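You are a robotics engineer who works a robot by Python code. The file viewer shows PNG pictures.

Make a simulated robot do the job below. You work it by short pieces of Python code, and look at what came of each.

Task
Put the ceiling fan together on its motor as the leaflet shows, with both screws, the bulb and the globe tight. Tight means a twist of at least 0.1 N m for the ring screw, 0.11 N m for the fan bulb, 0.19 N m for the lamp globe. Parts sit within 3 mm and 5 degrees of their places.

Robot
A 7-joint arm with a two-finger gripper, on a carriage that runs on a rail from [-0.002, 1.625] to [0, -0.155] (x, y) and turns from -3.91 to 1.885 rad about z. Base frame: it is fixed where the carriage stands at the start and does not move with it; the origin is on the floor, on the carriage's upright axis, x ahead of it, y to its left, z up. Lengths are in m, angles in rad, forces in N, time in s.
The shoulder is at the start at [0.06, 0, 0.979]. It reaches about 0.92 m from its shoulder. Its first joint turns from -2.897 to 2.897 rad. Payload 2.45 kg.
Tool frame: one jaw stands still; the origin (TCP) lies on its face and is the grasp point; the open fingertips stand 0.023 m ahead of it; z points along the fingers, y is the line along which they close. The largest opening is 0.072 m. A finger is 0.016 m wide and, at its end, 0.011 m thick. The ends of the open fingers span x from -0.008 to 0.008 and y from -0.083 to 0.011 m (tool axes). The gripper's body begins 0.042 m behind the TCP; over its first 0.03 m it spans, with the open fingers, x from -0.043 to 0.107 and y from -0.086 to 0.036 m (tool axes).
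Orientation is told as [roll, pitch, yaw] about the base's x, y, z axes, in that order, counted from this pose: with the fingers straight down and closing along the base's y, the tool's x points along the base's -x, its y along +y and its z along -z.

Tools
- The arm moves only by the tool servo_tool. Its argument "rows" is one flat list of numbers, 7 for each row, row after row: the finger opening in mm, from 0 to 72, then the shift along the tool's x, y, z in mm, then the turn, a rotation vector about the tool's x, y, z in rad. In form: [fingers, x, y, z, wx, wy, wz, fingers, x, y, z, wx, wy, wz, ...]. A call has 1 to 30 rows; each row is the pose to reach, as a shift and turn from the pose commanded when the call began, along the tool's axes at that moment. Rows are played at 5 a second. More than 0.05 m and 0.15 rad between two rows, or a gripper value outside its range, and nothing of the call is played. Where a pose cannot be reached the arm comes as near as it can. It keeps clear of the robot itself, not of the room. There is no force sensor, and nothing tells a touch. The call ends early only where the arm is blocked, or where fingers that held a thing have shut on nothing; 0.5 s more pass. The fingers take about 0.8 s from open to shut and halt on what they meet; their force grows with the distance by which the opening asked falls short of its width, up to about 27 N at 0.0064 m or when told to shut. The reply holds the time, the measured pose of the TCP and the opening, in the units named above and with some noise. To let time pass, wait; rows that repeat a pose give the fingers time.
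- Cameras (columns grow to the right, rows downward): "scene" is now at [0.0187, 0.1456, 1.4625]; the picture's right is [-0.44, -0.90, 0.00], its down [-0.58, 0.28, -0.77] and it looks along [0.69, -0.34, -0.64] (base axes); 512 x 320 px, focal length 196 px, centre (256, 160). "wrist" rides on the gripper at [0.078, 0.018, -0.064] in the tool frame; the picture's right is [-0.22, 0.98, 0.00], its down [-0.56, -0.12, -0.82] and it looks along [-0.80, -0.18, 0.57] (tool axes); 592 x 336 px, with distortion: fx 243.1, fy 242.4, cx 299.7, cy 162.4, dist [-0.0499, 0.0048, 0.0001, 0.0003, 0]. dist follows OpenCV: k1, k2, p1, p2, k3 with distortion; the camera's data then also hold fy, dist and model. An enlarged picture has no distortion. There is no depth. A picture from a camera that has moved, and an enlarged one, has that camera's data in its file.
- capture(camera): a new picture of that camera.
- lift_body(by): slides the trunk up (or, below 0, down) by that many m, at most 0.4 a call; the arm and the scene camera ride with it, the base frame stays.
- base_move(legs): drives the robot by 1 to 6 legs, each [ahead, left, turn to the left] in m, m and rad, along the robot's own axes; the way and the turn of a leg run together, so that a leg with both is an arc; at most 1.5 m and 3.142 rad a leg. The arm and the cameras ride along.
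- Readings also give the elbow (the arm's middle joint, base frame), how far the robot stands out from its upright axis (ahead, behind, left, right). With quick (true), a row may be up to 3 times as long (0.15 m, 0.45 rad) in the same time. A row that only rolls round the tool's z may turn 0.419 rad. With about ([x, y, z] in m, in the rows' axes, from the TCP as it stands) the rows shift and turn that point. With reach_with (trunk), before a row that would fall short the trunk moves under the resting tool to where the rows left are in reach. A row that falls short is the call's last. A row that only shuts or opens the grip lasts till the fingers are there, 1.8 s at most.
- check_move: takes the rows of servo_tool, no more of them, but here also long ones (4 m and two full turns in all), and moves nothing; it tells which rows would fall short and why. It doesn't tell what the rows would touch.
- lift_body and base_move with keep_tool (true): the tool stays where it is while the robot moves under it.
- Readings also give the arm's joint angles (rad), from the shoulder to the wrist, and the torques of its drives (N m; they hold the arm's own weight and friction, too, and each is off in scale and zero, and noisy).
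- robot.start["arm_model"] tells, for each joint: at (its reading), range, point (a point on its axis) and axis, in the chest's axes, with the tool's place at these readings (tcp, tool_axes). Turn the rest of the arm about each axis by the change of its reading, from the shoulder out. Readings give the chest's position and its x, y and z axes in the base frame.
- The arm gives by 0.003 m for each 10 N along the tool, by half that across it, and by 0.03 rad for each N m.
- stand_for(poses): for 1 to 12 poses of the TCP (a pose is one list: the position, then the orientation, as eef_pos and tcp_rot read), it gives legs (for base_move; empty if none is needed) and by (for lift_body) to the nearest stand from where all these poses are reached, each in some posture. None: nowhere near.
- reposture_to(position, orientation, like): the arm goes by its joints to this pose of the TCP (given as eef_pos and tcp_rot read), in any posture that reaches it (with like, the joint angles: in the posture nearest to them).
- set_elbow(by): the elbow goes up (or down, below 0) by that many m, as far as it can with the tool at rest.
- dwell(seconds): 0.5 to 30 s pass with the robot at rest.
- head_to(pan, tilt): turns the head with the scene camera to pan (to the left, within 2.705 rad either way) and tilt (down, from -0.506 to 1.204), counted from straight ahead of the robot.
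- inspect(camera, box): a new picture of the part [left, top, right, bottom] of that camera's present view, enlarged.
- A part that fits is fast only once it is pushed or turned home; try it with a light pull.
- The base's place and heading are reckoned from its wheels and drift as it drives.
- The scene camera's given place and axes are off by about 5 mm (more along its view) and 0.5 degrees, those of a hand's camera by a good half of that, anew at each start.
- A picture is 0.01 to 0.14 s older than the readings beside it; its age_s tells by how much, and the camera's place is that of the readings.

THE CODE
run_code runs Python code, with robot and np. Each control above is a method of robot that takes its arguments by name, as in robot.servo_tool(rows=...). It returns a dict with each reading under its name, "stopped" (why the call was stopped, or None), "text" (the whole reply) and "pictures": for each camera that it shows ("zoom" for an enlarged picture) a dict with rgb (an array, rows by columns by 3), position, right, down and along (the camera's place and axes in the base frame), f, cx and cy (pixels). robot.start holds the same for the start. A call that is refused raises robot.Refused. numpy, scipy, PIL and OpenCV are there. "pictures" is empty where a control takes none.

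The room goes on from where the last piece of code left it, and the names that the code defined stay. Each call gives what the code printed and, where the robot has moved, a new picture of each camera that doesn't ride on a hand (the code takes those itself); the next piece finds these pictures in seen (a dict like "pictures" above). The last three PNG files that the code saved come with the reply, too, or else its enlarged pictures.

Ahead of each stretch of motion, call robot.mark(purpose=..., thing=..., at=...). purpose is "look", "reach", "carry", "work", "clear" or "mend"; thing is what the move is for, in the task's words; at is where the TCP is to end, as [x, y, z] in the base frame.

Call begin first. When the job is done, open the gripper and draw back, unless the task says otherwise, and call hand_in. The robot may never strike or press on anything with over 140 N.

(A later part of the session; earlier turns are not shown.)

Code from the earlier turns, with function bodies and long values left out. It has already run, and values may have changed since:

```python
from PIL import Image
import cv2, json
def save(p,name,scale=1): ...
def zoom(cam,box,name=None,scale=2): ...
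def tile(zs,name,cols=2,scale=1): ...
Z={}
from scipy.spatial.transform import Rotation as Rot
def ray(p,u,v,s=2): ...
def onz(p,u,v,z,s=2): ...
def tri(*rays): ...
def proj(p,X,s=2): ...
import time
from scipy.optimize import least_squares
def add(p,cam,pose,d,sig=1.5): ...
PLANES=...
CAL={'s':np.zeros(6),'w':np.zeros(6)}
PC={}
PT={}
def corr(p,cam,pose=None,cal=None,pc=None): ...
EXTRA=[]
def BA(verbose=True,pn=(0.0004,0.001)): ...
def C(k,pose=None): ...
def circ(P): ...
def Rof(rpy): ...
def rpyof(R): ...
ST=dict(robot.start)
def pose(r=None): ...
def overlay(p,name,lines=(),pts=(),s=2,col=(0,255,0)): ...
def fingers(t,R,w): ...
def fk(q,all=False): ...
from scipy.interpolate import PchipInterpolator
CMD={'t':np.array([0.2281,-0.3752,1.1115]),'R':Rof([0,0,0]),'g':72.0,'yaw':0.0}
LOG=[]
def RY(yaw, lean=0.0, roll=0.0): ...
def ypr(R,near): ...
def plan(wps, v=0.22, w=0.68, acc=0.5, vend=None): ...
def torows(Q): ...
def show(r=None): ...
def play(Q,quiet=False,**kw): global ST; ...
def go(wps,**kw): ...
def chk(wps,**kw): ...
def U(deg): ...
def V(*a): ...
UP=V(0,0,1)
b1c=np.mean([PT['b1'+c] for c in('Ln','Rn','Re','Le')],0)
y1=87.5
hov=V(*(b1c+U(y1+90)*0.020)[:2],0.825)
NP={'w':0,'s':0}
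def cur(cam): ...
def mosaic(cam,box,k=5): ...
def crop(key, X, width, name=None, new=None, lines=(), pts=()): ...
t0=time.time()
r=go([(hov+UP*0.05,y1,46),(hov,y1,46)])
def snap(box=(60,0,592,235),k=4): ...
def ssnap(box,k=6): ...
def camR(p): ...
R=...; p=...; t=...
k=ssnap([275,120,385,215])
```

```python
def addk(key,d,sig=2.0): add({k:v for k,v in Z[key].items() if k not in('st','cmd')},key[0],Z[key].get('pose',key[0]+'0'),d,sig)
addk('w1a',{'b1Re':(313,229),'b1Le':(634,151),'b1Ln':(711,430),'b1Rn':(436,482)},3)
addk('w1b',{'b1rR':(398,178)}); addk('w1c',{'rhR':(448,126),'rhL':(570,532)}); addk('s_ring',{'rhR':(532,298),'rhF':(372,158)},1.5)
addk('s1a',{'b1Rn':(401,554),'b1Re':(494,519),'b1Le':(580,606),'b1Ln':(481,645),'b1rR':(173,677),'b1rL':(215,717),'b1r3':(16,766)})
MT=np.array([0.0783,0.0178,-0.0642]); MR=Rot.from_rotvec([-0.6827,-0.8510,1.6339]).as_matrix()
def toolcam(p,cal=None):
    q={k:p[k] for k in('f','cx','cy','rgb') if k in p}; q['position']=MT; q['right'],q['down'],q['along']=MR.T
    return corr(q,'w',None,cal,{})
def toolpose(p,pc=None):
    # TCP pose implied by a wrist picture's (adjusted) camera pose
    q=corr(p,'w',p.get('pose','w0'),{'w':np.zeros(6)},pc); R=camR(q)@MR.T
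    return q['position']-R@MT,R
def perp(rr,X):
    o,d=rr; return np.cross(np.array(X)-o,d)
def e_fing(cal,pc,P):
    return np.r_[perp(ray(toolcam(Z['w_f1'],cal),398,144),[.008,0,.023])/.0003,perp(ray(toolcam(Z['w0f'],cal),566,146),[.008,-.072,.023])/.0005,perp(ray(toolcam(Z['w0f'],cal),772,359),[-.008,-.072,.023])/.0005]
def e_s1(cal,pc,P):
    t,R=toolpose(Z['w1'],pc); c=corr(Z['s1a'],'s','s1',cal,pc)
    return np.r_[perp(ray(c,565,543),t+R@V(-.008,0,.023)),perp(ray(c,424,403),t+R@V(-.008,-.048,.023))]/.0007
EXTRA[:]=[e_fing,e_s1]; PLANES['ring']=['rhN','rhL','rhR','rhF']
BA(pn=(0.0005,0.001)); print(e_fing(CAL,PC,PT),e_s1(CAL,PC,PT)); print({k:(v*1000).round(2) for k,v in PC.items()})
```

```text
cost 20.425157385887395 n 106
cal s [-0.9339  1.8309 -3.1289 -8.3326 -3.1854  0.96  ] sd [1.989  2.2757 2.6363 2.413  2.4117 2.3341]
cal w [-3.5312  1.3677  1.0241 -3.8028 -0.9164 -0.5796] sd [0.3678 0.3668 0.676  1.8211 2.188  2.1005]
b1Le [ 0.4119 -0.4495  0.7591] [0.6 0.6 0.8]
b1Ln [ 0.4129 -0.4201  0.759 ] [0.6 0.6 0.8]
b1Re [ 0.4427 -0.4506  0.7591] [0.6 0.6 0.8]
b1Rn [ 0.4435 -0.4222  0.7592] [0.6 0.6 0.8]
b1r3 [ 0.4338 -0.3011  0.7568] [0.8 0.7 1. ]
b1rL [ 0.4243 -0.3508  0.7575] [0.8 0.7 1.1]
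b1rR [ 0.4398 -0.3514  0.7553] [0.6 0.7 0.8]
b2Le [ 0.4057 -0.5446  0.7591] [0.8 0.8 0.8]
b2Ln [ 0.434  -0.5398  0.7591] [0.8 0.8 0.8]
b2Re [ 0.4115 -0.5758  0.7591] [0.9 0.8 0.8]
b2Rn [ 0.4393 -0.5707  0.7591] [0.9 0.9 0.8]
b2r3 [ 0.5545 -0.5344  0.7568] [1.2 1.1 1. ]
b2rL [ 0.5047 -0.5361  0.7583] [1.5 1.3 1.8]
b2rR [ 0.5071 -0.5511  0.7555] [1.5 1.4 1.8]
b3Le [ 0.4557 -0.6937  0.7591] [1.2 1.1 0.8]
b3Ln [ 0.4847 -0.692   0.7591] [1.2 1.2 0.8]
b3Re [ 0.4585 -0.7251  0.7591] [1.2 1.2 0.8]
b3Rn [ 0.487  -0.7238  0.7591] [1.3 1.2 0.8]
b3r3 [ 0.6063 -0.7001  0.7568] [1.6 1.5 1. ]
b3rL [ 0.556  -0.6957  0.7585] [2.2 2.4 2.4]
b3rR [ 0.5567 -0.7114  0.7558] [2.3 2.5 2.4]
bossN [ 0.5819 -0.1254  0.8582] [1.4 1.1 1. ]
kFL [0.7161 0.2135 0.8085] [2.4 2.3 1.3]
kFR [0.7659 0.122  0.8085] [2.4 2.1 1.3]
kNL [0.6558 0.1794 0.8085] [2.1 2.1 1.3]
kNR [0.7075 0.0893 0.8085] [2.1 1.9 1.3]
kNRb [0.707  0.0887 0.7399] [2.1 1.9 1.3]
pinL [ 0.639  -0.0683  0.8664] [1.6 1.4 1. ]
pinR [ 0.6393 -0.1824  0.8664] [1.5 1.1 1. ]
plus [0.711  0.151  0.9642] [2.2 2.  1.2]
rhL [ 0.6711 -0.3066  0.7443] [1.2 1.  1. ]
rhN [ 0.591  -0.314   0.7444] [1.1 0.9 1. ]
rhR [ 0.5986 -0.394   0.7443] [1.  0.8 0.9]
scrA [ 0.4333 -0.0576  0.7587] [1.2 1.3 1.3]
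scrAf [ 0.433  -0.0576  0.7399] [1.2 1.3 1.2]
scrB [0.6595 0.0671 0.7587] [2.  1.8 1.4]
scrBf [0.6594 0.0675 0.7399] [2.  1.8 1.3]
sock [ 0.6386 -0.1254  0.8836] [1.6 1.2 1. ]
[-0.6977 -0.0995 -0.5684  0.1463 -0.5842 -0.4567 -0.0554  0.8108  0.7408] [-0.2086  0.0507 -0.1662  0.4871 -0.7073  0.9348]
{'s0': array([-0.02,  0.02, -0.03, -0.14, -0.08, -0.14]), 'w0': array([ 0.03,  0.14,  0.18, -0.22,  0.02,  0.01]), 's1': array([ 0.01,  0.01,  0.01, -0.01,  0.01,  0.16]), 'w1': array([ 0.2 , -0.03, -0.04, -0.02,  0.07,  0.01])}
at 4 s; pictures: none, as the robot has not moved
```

```python
p=C('w1a'); zt=0.7591
cs=[onz(p,*uv,zt) for uv in[(313,229),(634,151),(711,430),(436,482)]]
print(cs, [np.linalg.norm(cs[i]-cs[(i+1)%4]) for i in range(4)])
hs=[onz(p,*uv,zt) for uv in[(424,298),(592,260),(622,367),(466,399)]]
print('hole',np.mean(hs,0),[np.linalg.norm(hs[i]-hs[(i+1)%4]) for i in range(4)],np.mean(cs,0))
def vert(p,u,v,X): return tri(ray(p,u,v),(np.array(X),UP))
print(vert(p,646,50,cs[1]),vert(p,354,118,cs[0]))
def ang(a,b): d=np.array(b)-np.array(a); return np.degrees(np.arctan2(d[1],d[0]))
print('neck',ang(onz(p,672,437,.752),onz(p,752,694,.752)),ang(onz(p,503,470,.752),onz(p,611,714,.752)),'end',ang(cs[0],cs[1])-90,'rivets',ang(np.mean(cs,0),PT['b1r3']),ang((PT['b1rL']+PT['b1rR'])/2,PT['b1r3']))
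print(toolpose(Z['w1'])[0],ypr(toolpose(Z['w1'])[1],90),CMD['t'])
mc=V(0.6388,-0.1254,0.85)
crop('w0',mc+V(-.01,0,0),0.17,'a.png','w0m');crop('s0',mc,0.17,'b.png','s0m');
```

```text
[array([ 0.4428, -0.4505,  0.7591]), array([ 0.4118, -0.4495,  0.7591]), array([ 0.413 , -0.4204,  0.7591]), array([ 0.4438, -0.4219,  0.7591])] [np.float64(0.031083009107394574), np.float64(0.029111668911708327), np.float64(0.030811904671548502), np.float64(0.028671124391857476)]
hole [ 0.4277 -0.4357  0.7591] [np.float64(0.01703101298303462), np.float64(0.011332197432430292), np.float64(0.016753636669778575), np.float64(0.01123025870026263)] [ 0.4278 -0.4356  0.7591]
(array([ 0.4116, -0.4494,  0.7396]), [0.13, 0.13]) (array([ 0.4427, -0.4504,  0.7375]), [0.21, 0.21])
neck 87.92500930803386 88.35940958809643 end 88.07617781345982 rivets 87.48647709224359 88.00711959766925
[ 0.4033 -0.4313  0.825 ] [87.4704 -0.0704 -0.1522] [ 0.4034 -0.4301  0.825 ]
at 4 s; pictures: a.png, b.png
```

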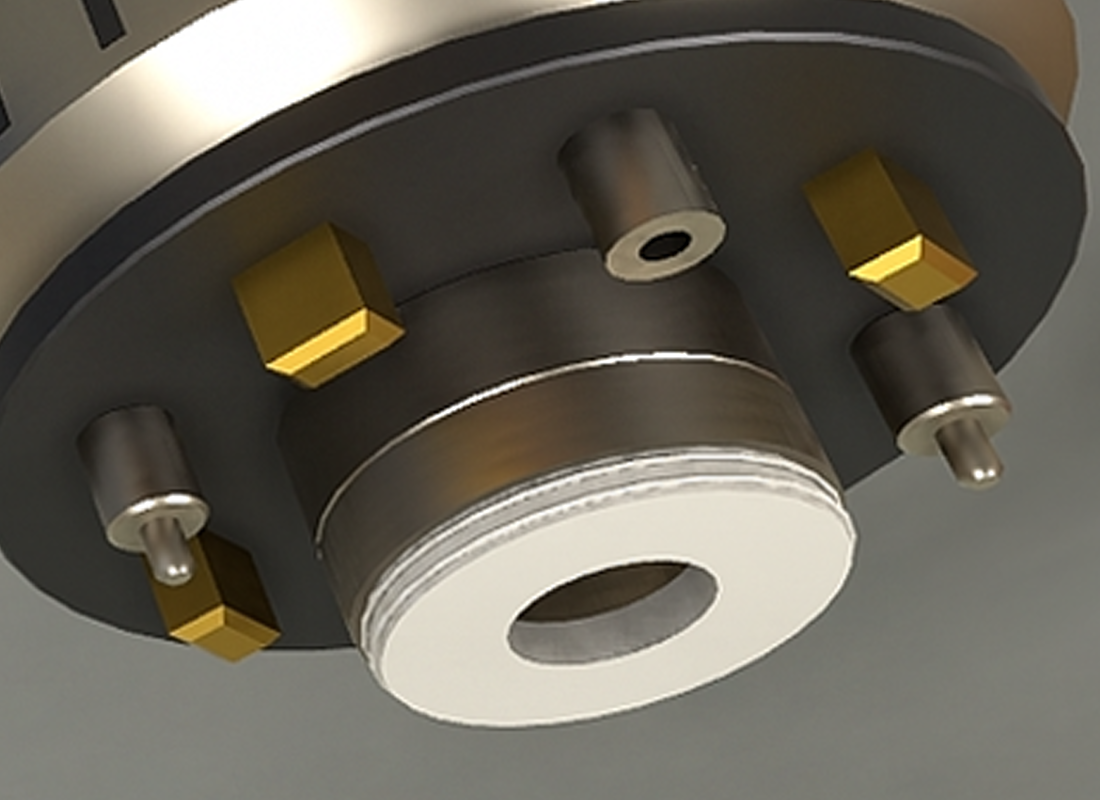

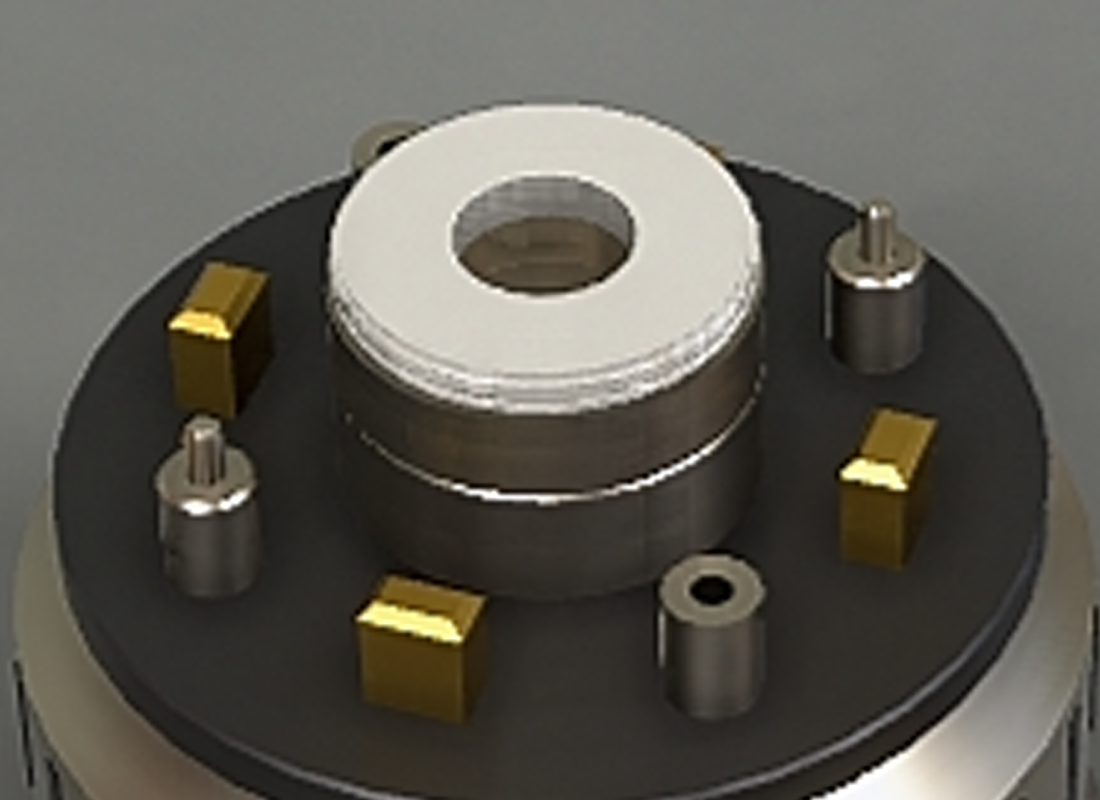

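```python
MM=dict(x=.6388,y=-.1254,yaw=0.,zp=.838,rt=.055,a=.010,b=.016,hs=.017,hb=.020,rb=.057,hh=.0455)
def ten(M,th,i,j,k): # i:+1 outer, j:+1 tangential, k:0 base,1 shoulder
    th=th+M['yaw']; return V(M['x'],M['y'],M['zp']+k*M['hs'])+U(th)*(M['rt']+i*M['a']/2)+U(th+90)*j*M['b']/2
def boss(M,th,dz=0): return V(M['x'],M['y'],M['zp']+M['hb']+dz)+U(th+M['yaw'])*M['rb']
def hub(M): return V(M['x'],M['y'],M['zp']+M['hh'])
MO=[('w0m',ten,(-135,1,1,0),231,280),('w0m',ten,(-135,1,-1,0),329,222),('w0m',ten,(-135,-1,-1,0),362,243),('w0m',ten,(-135,1,1,1),266,368),('w0m',ten,(-135,1,-1,1),368,307),('w0m',ten,(-135,-1,-1,1),405,331),
('w0m',ten,(135,-1,1,0),803,187),('w0m',ten,(135,1,1,0),874,148),('w0m',ten,(135,1,-1,0),921,181),('w0m',ten,(135,-1,1,1),849,274),('w0m',ten,(135,1,1,1),921,233),('w0m',ten,(135,1,-1,1),978,273),
('w0m',boss,(180,),666,245),('w0m',hub,(),613,613),
('s0m',ten,(135,1,-1,0),364,705),('s0m',ten,(135,1,1,0),466,723),('s0m',ten,(135,1,-1,1),356,626),('s0m',ten,(135,1,1,1),462,643),('s0m',ten,(-135,1,-1,0),905,569),('s0m',ten,(-135,-1,-1,0),841,558),('s0m',ten,(45,-1,1,0),236,418),('s0m',ten,(45,1,1,0),177,409),('s0m',boss,(180,),711,590),('s0m',hub,(),544,235)]
def fitM(obs,keys,M0=None):
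    M=dict(M0 or MM); cams={k:C(k) for k in {o[0] for o in obs}}
    def f(x):
        M.update(zip(keys,x)); return np.concatenate([proj(cams[k],fn(M,*a))[0]-(u,v) for k,fn,a,u,v in obs])
    s=least_squares(f,[M[k] for k in keys],x_scale=[1 if k=='yaw' else .001 for k in keys]); e=f(s.x)
    print({k:round(float(v),5) for k,v in M.items()},'rms',e.std().round(2),'max',np.abs(e).max().round(1)); return M
MM=fitM(MO,list(MM))
def ring3(c,r,n=72,R=np.eye(3)): return [np.array(c)+R@U(a)*r for a in np.linspace(0,360,n+1)]
def mlines(M):
    L=[]
    for th in(45,135,-45,-135):
        for k in(0,1): L.append([ten(M,th,i,j,k) for i,j in((1,1),(1,-1),(-1,-1),(-1,1),(1,1))])
    for th in(0,90,180,270): L+=[ring3(boss(M,th),.0075),ring3(boss(M,th),.003)]
    for th in(90,270): L+=[ring3(boss(M,th,.008),.0025)]
    L+=[ring3(hub(M),.0138),ring3(hub(M),.031),ring3(hub(M)-UP*.0255,.033)]
    return L
crop('w0',mc+V(-.01,0,0),0.17,'a.png','w0m',lines=mlines(MM));
```

```text
{'x': 0.63876, 'y': -0.12519, 'yaw': 0.42733, 'zp': 0.83854, 'rt': 0.0548, 'a': 0.00984, 'b': 0.01572, 'hs': 0.01692, 'hb': 0.01957, 'rb': 0.05679, 'hh': 0.04495} rms 2.24 max 7.0
at 4 s; pictures: a.png
```

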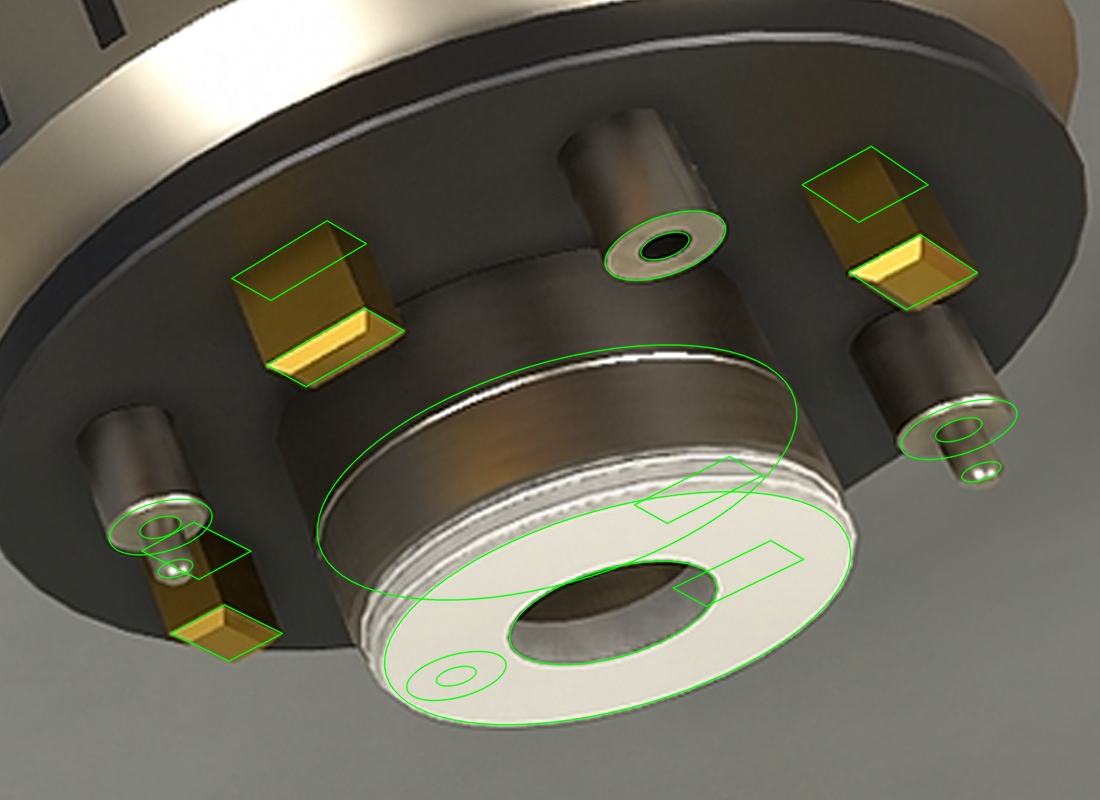

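```python
b1c=V(0.4278,-0.4356,0.7591); y1=88.0
g1=V(*(b1c+U(y1)*0.0035+U(y1+90)*0.0165)[:2],0.7665)
robot.mark(purpose='reach',thing='fan blade',at=g1.tolist())
go([(g1+UP*0.022+U(y1+90)*0.002,y1,None),(g1,y1,None)],v=0.1)
k=snap()
def socklines(c,R):
    # c: centre of the socket's top, R: columns along, left, up
    L=[]
    for dz in(0,-.0195): L.append([c+R@V(i*.0145,j*.0155,dz) for i,j in((1,1),(1,-1),(-1,-1),(-1,1),(1,1))])
    L.append([c+R@V(i*.0055,j*.0085,0) for i,j in((1,1),(1,-1),(-1,-1),(-1,1),(1,1))])
    return L
def Rz(d): return Rot.from_euler('z',d,degrees=True).as_matrix()
crop(k,b1c,0.08,'a.png','w2a',lines=socklines(b1c,Rz(y1)))
def tp(k):
    t,R=toolpose(Z[k]); print('cam-implied TCP',t,ypr(R,CMD['yaw']).round(2),'minus cmd mm',((t-Z[k]['cmd']['t'])*1000).round(2)); return t,R
tp(k)
```

```text
t=5.2 pos [ 0.4117 -0.4291  0.7665] ypr [88.01  0.   -0.29] grip 0.048 err mm [0.3 2.4 0. ] mrad [-0.2 -5.   0.1] stopped None
   q [1.091, 0.937, 0.312, 1.646, -0.616, 0.726, -2.271] tau [-0.21, -24.02, 3.68, -6.0, 0.02, -0.28, -0.02] chest z 0.98
stored w2
cam-implied TCP [ 0.4118 -0.43    0.7664] [87.94 -0.12 -0.37] minus cmd mm [ 0.39  1.56 -0.12]
at 5 s; pictures: scene, a.png
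```

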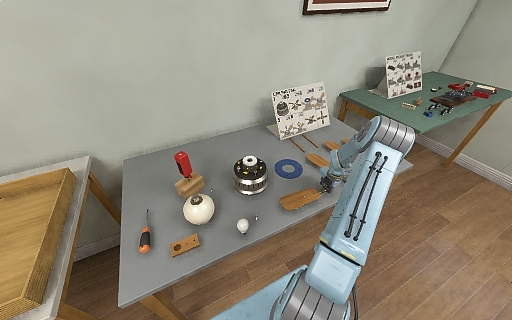

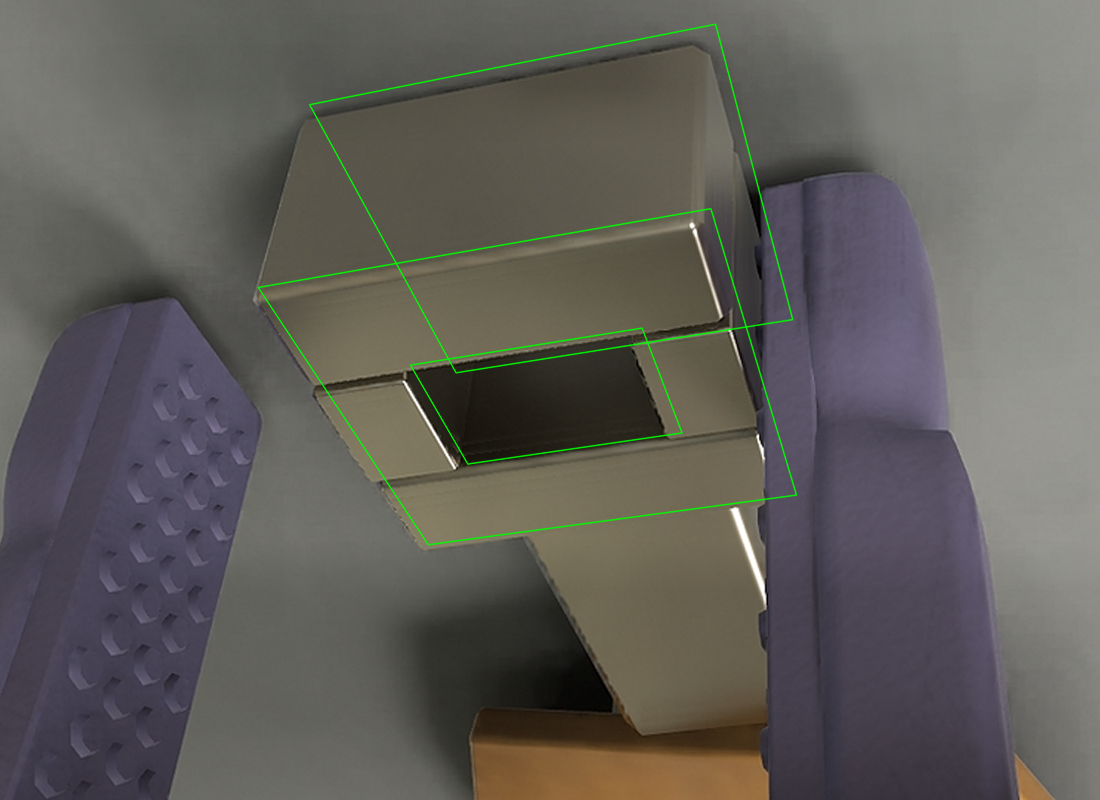

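```python
addk('w2a',{'b1Re':(252,299),'b1Le':(697,221),'b1Rn':(423,550)},4)
def row(t=None,a=None,g=None):
    a=ypr(CMD['R'],CMD['yaw']) if a is None else np.r_[np.atleast_1d(a),np.zeros(3-len(np.atleast_1d(a)))]
    return np.r_[CMD['t'] if t is None else t,a,CMD['g'] if g is None else g]
g1b=g1-U(y1+90)*0.001
play([row(g1b,g=36),row(g1b,g=0)])
k=snap((130,30,420,200)); tp(k); crop(k,b1c,0.08,'a.png',k+'a',lines=socklines(b1c,Rz(y1)))
robot.mark(purpose='carry',thing='fan blade',at=[0.586,-0.094,0.865])
go([(g1b+UP*0.05,y1,None)],v=0.15)
k=snap((130,30,420,230)); tp(k); crop(k,b1c+UP*.05,0.08,'b.png',k+'a',lines=socklines(b1c+UP*.05,Rz(y1)))
zoom('scene',[270,160,366,220],'c.png');
```

```text
t=5.8 pos [ 0.4118 -0.4304  0.7666] ypr [88.01  0.   -0.29] grip 0.0317 err mm [-0.6  1.2  0.1] mrad [-0.2 -5.   0.1] stopped None
   q [1.091, 0.937, 0.312, 1.642, -0.616, 0.73, -2.272] tau [-0.32, -23.62, 4.17, -6.01, 0.06, -0.08, -0.09] chest z 0.98
stored w3
cam-implied TCP [ 0.4117 -0.4318  0.7669] [87.88 -0.12 -0.23] minus cmd mm [-0.78 -0.22  0.44]
t=7.1 pos [ 0.4128 -0.4304  0.8161] ypr [88.01 -0.   -0.17] grip 0.0317 err mm [ 0.4  1.2 -0.4] mrad [-0.1 -3.   0.1] stopped None
   q [1.108, 0.85, 0.342, 1.646, -0.609, 0.827, -2.325] tau [-0.86, -23.44, 4.18, -6.99, 0.16, -0.1, -0.09] chest z 0.98
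stored w4
cam-implied TCP [ 0.4128 -0.4307  0.8174] [87.96  0.1  -0.27] minus cmd mm [0.35 0.85 0.95]
at 7 s; pictures: scene, a.png, b.png, c.png
```

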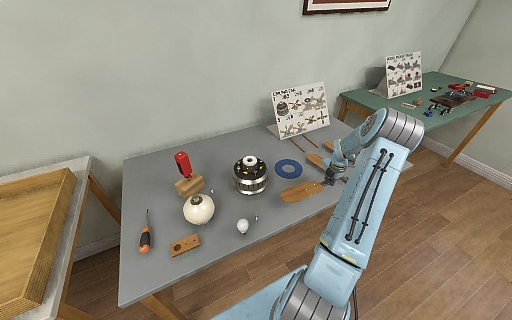

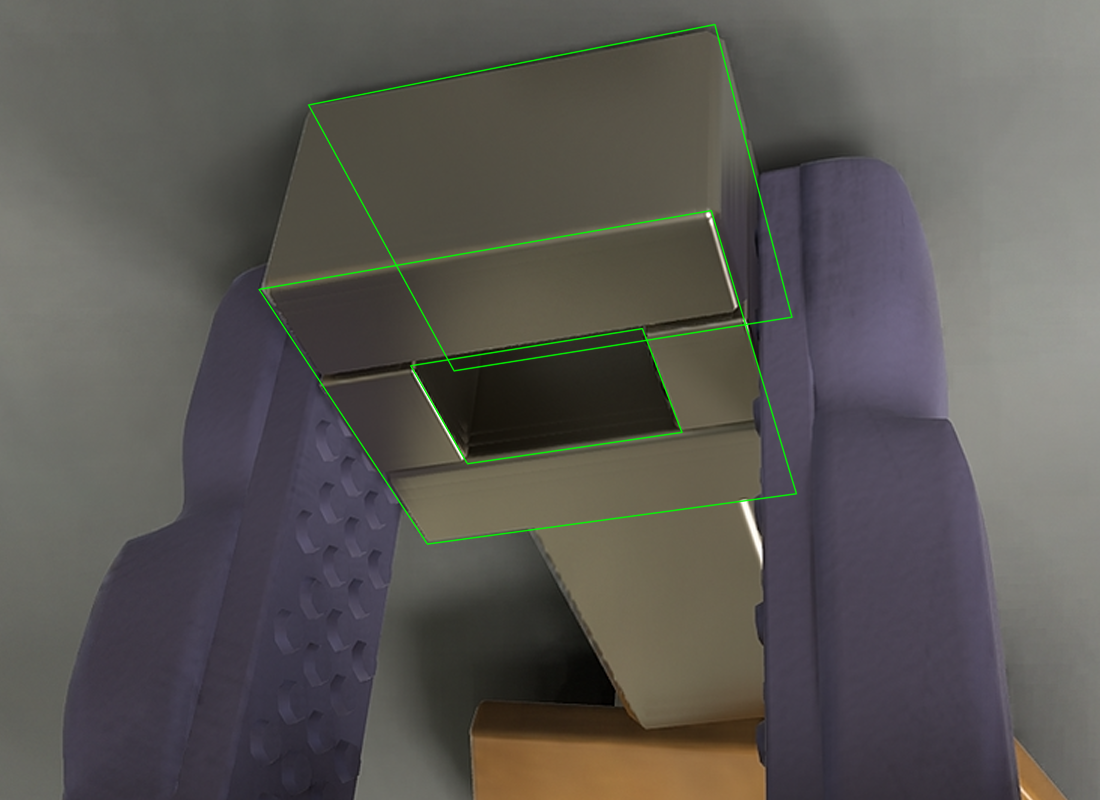

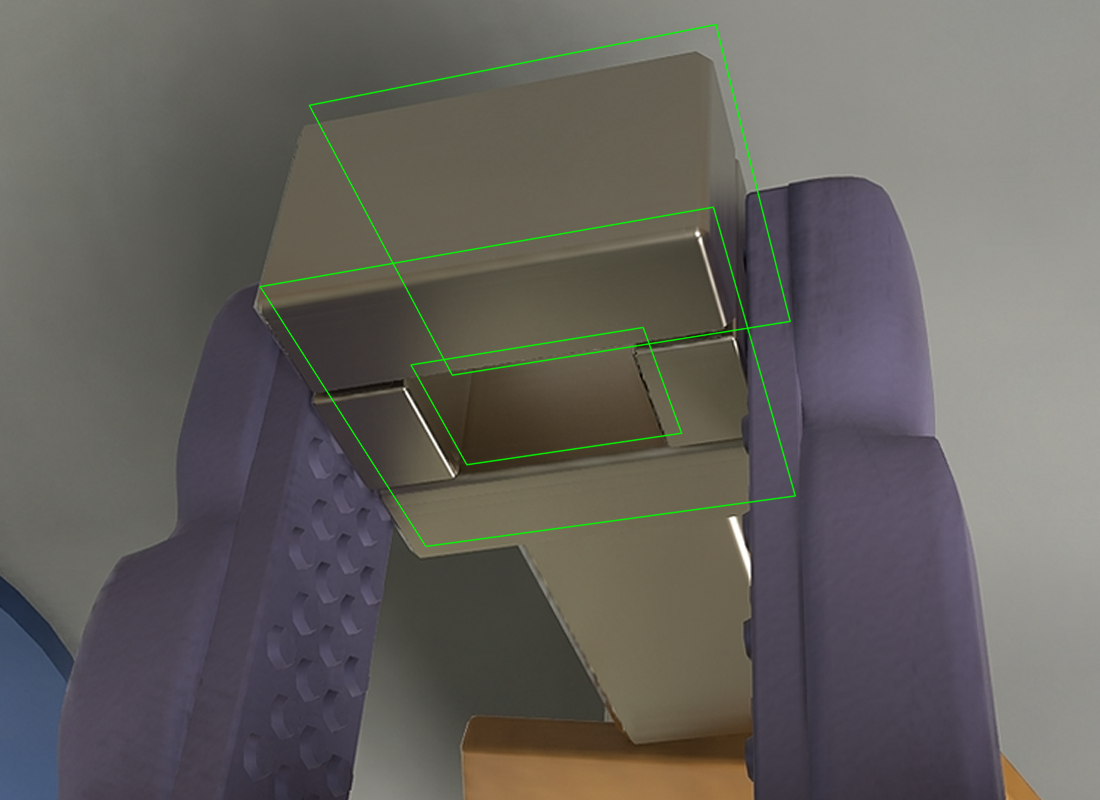

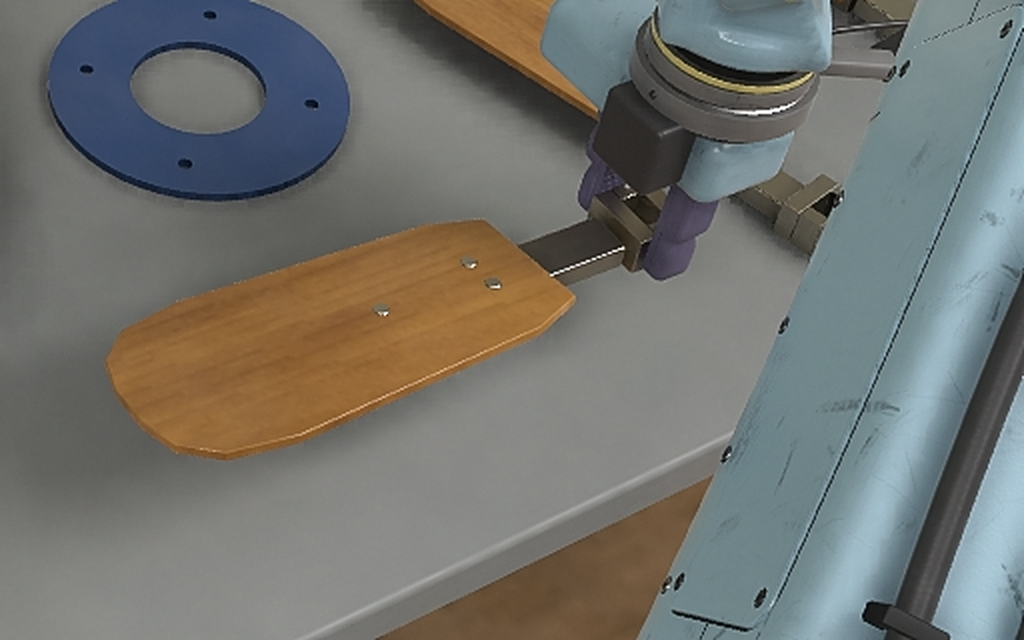

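```python
t,R=toolpose(Z['w3']); inh=R.T@(b1c-t); print('socket top centre in tool',inh)
foot=onz(C('s_bulb'),398,525,0.740); print('bulb',foot,vert(C('s_bulb'),383,358,foot), tri(ray(C('s_bulb'),383,358),ray(C('w_bulb'),960,225)))
Image.fromarray(Z['w0']['rgb'][:, -900:]).save('a.png')
print('globe centre',tri(ray(C('s_globe'),492,318),ray(C('w_full'),1190,170)))
def tcp_for(X,yaw,inh,lean=0,roll=0): return np.array(X)-RY(yaw,lean,roll)@inh
def seat(th): return V(MM['x'],MM['y'],MM['zp']+0.0195)+U(th+MM['yaw'])*MM['rt']
ya=135+MM['yaw']; a=(ya,-0.5,0.2)
T1=tcp_for(seat(135),ya,inh,-0.5,0.2); print(T1)
W=[(V(0.45,-0.36,0.935),100,None),(T1+V(-.008,-.012,0.075),(ya-1,-.5,.2),None),(T1+UP*0.036,a,None)]
Q=plan(W); print(Q); chk(W)
```

```text
socket top centre in tool [ 0.0032 -0.0162  0.0079]
bulb [0.4009 0.0155 0.74  ] (array([0.4009, 0.0155, 0.797 ]), [0.09, 0.09]) (array([0.3995, 0.0159, 0.7975]), [1.0, 1.0])
globe centre (array([0.5491, 0.148 , 0.7949]), [0.8, 0.8])
[ 0.5861 -0.0961  0.866 ]
[[  0.4137  -0.4293   0.825   88.4645   0.       0.       0.    ]
 [  0.4175  -0.4222   0.8481  89.8173   0.       0.       0.    ]
 [  0.4249  -0.4082   0.8835  92.2673   0.       0.       0.    ]
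 [  0.4357  -0.3874   0.9176  95.6562   0.       0.       0.    ]
 [  0.4524  -0.3554   0.9353 100.7153  -0.0011   0.0004   0.    ]
 [  0.4711  -0.3184   0.9372 106.2011  -0.0479   0.0192   0.    ]
 [  0.4896  -0.2813   0.9383 111.4941  -0.1203   0.0481   0.    ]
 [  0.5081  -0.2441   0.9392 116.6785  -0.2025   0.081    0.    ]
 [  0.5266  -0.207    0.9399 121.7678  -0.2892   0.1157   0.    ]
 [  0.5453  -0.1699   0.9404 126.7449  -0.3769   0.1508   0.    ]
 [  0.5643  -0.133    0.9409 131.5304  -0.4601   0.1841   0.    ]
 [  0.5817  -0.1024   0.934  134.9284  -0.5      0.2      0.    ]
 [  0.5853  -0.0969   0.9106 135.3861  -0.5      0.2      0.    ]
 [  0.5861  -0.0961   0.902  135.4273  -0.5      0.2      0.    ]]
14 rows: every row is in reach
at 7 s; pictures: scene, a.png
```

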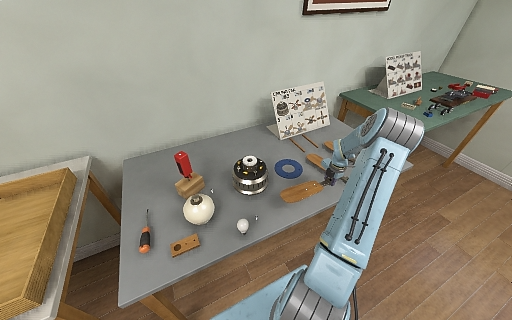

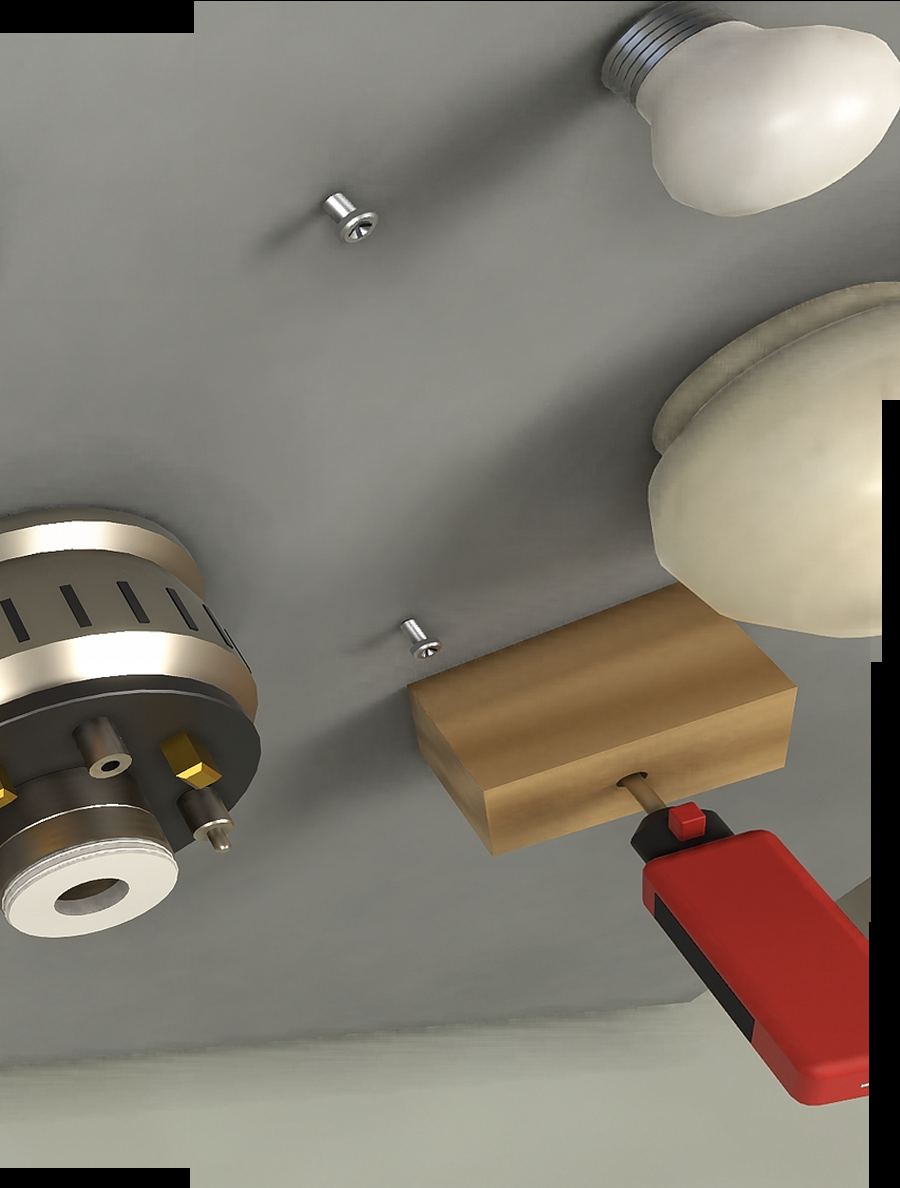

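```python
robot.mark(purpose='carry',thing='fan blade',at=T1.tolist())
go(W)
k=snap((0,0,592,235)); t,R=tp(k); save(cur('wrist'),'a.png',2)
crop(k,seat(135)-U(135)*0.01+UP*0.01,0.16,'b.png',k+'a',lines=mlines(MM))
ks=ssnap([170,130,300,240]); crop(ks,seat(135),0.2,'c.png',ks+'a',lines=mlines(MM)+fingers(t,R,.0317));
```

```text
STOPPED time: 8.4
eef_pos: [0.4399, -0.379, 0.9203]
tcp_rot: [-0.003, 0.002, 1.691]
grip_width: 0.0002
joint angles: [1.079, 0.658, 0.438, 1.672, -0.616, 1.031, -2.471]
joint torques: [-0.49, -20.62, 4.03, -7.19, 0.06, -0.06, -0.05]
elbow: [0.2064, -0.2349, 1.2762]
joints allow a turn about the tool's z of: [6.283, -0.698]
trunk travel left (down, up): [-0.462, 0.128]
robot x, y, heading: [0.0009, 0.0007, 0.003]
stands out: [0.519, 0.228, 1.835, 0.488]
chest position: [-0.0004, -0.0003, 0.98]
chest axes: [[1.0, -0.0001, 0.0], [0.0001, 1.0, 0.0002], [0.0, -0.0002, 1.0]]
head pan, tilt: [-0.459, 0.698]
stopped in row 5: the held thing left the tool; the commanded pose is now the measured one
t=8.4 pos [ 0.4399 -0.379   0.9203] ypr [96.89  0.11 -0.17] grip 0.0002 err mm [-146.2 -282.9   18.3] mrad [  -6.9  -10.8 -672.7] stopped stopped in row 5: the held thing left the tool; the commanded pose is now the measured one
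   q [1.079, 0.658, 0.438, 1.672, -0.616, 1.031, -2.471] tau [-0.49, -20.62, 4.03, -7.19, 0.06, -0.06, -0.05] chest z 0.98
Traceback (most recent call last):
  File "code20", line 3, in <module>
    go(W)
    ~~^^^
  File "code11", line 45, in go
    def go(wps,**kw): return play(plan(wps,**kw))
                             ~~~~^^^^^^^^^^^^^^^^
  File "code11", line 43, in play
    if r['stopped']: raise RuntimeError('stopped')
                     ^^^^^^^^^^^^^^^^^^^^^^^^^^^^^
RuntimeError: stopped
at 8 s; pictures: scene
```

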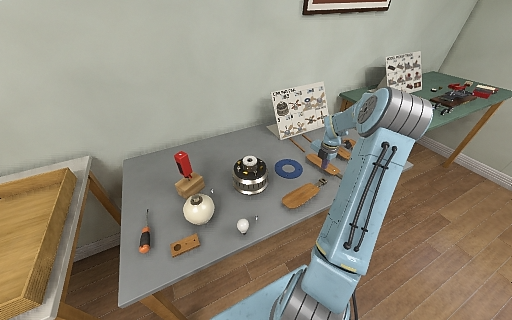

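```python
def resync(k=None):
    t,R=pose(); 
    if k:
        t2,R2=toolpose(Z[k]); t=(t+t2)/2; R=Rot.from_matrix([R,R2]).mean().as_matrix()
    CMD.update(t=t,R=R); CMD['yaw']=ypr(R,CMD['yaw'])[0]
k=snap((0,0,592,235)); resync(k); tp(k); save(cur('wrist'),'a.png',2)
ks=ssnap([170,130,380,240]); crop(ks,V(.43,-.31,.75),0.32,'b.png',ks+'a'); crop(ks,V(.5,-.05,.76),0.45,'c.png',ks+'b');
```

```text
stored w5
cam-implied TCP [ 0.4393 -0.3791  0.9216] [96.84  0.15 -0.2 ] minus cmd mm [-146.8  -283.01   19.54]
stored s2
at 8 s; pictures: a.png, b.png, c.png
```

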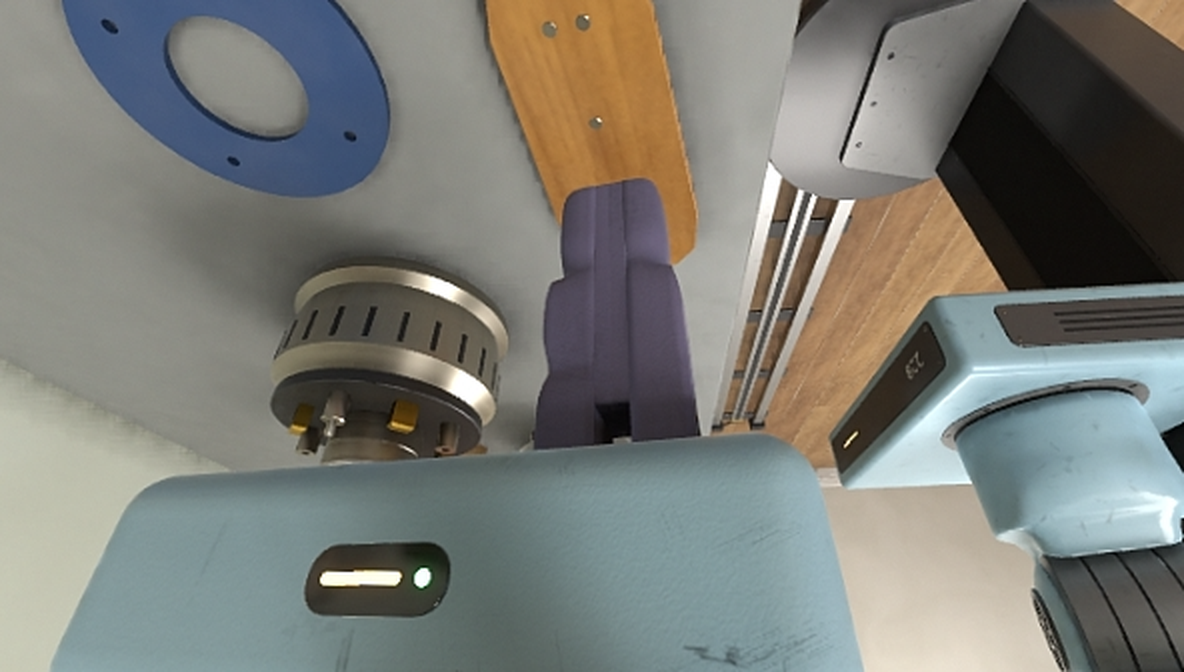

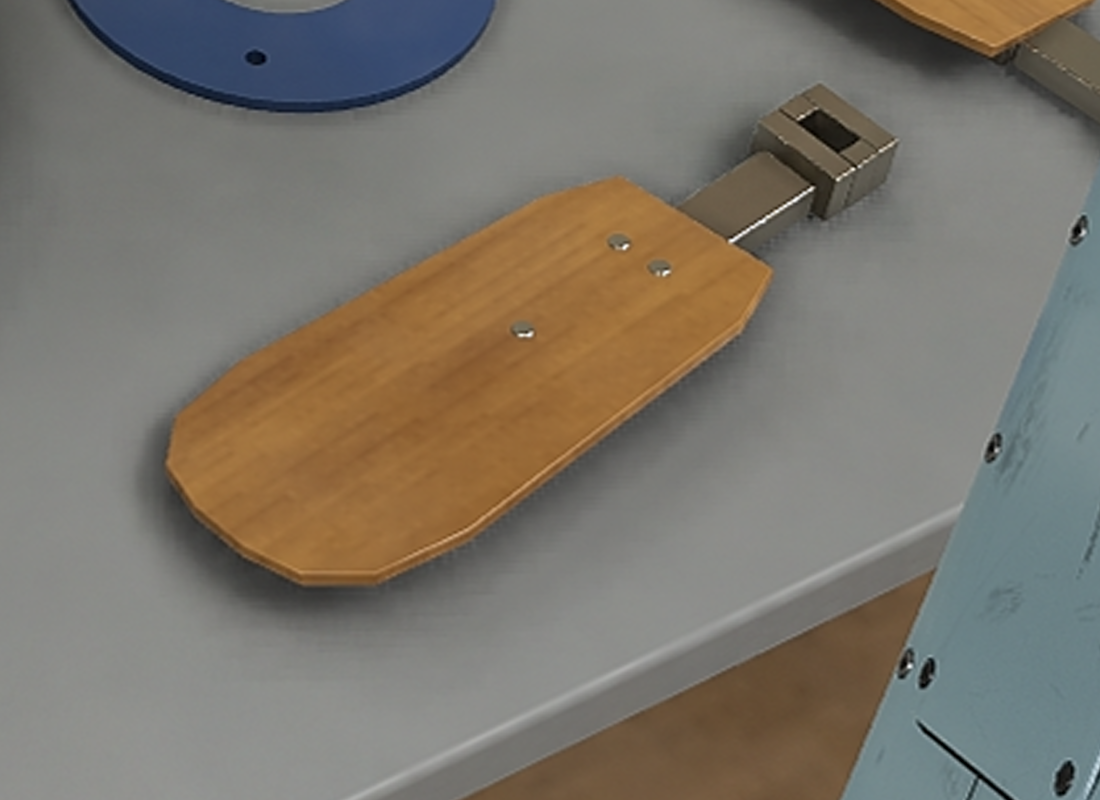

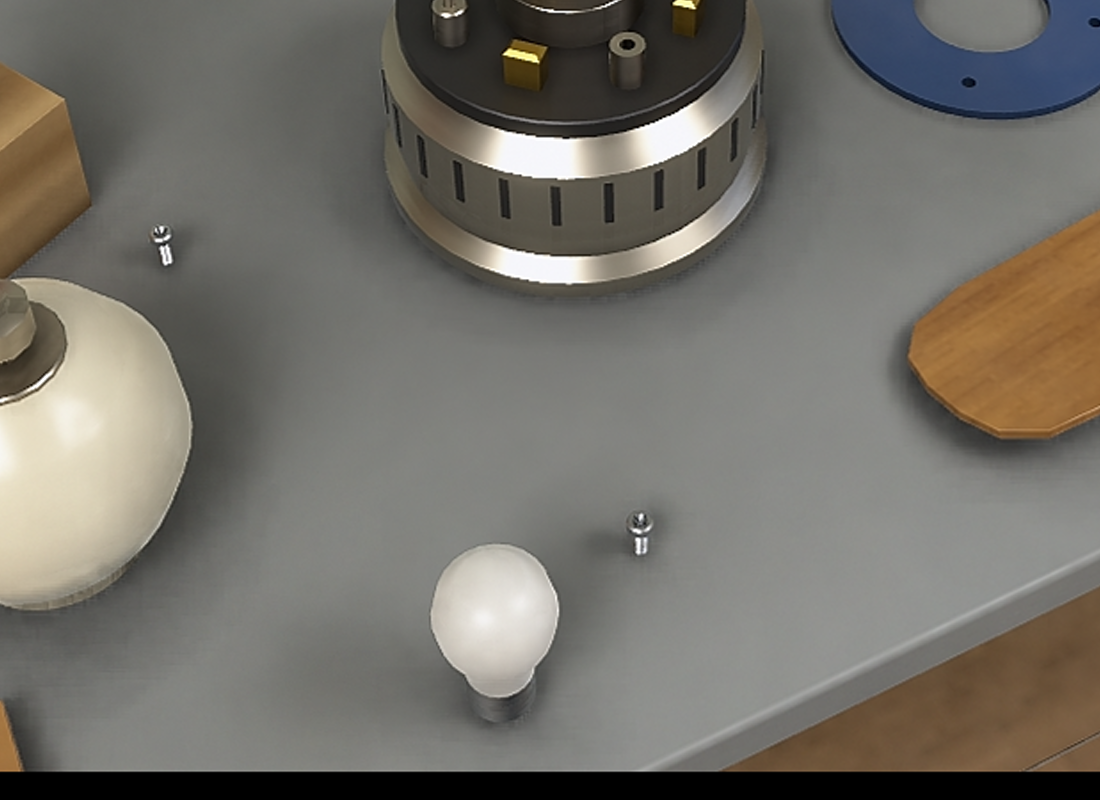

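```python
p=C('s2a'); cs=[onz(p,*uv,0.7591) for uv in[(759,122),(819,83),(898,143),(838,180)]]
b1c=np.mean(cs,0); r3=onz(p,523,329,.7568); rm=(onz(p,619,241,.7553)+onz(p,659,268,.7578))/2
print(b1c,r3,rm,ang(b1c,r3)+0.5,ang(rm,r3))
crop('w5',(r3+rm)/2,0.13,'a.png','w5a',pts=[r3,rm]); crop('w5',V(.635,-.34,.744),0.2,'b.png','w5b'); crop('w5',V(.635,-.16,.85),0.17,'c.png','w5c',lines=mlines(MM));
```

```text
[ 0.472  -0.4475  0.7591] [ 0.451  -0.3148  0.7568] [ 0.4592 -0.364   0.7566] 99.51479194024756 99.53878662519328
at 8 s; pictures: a.png, b.png, c.png
```

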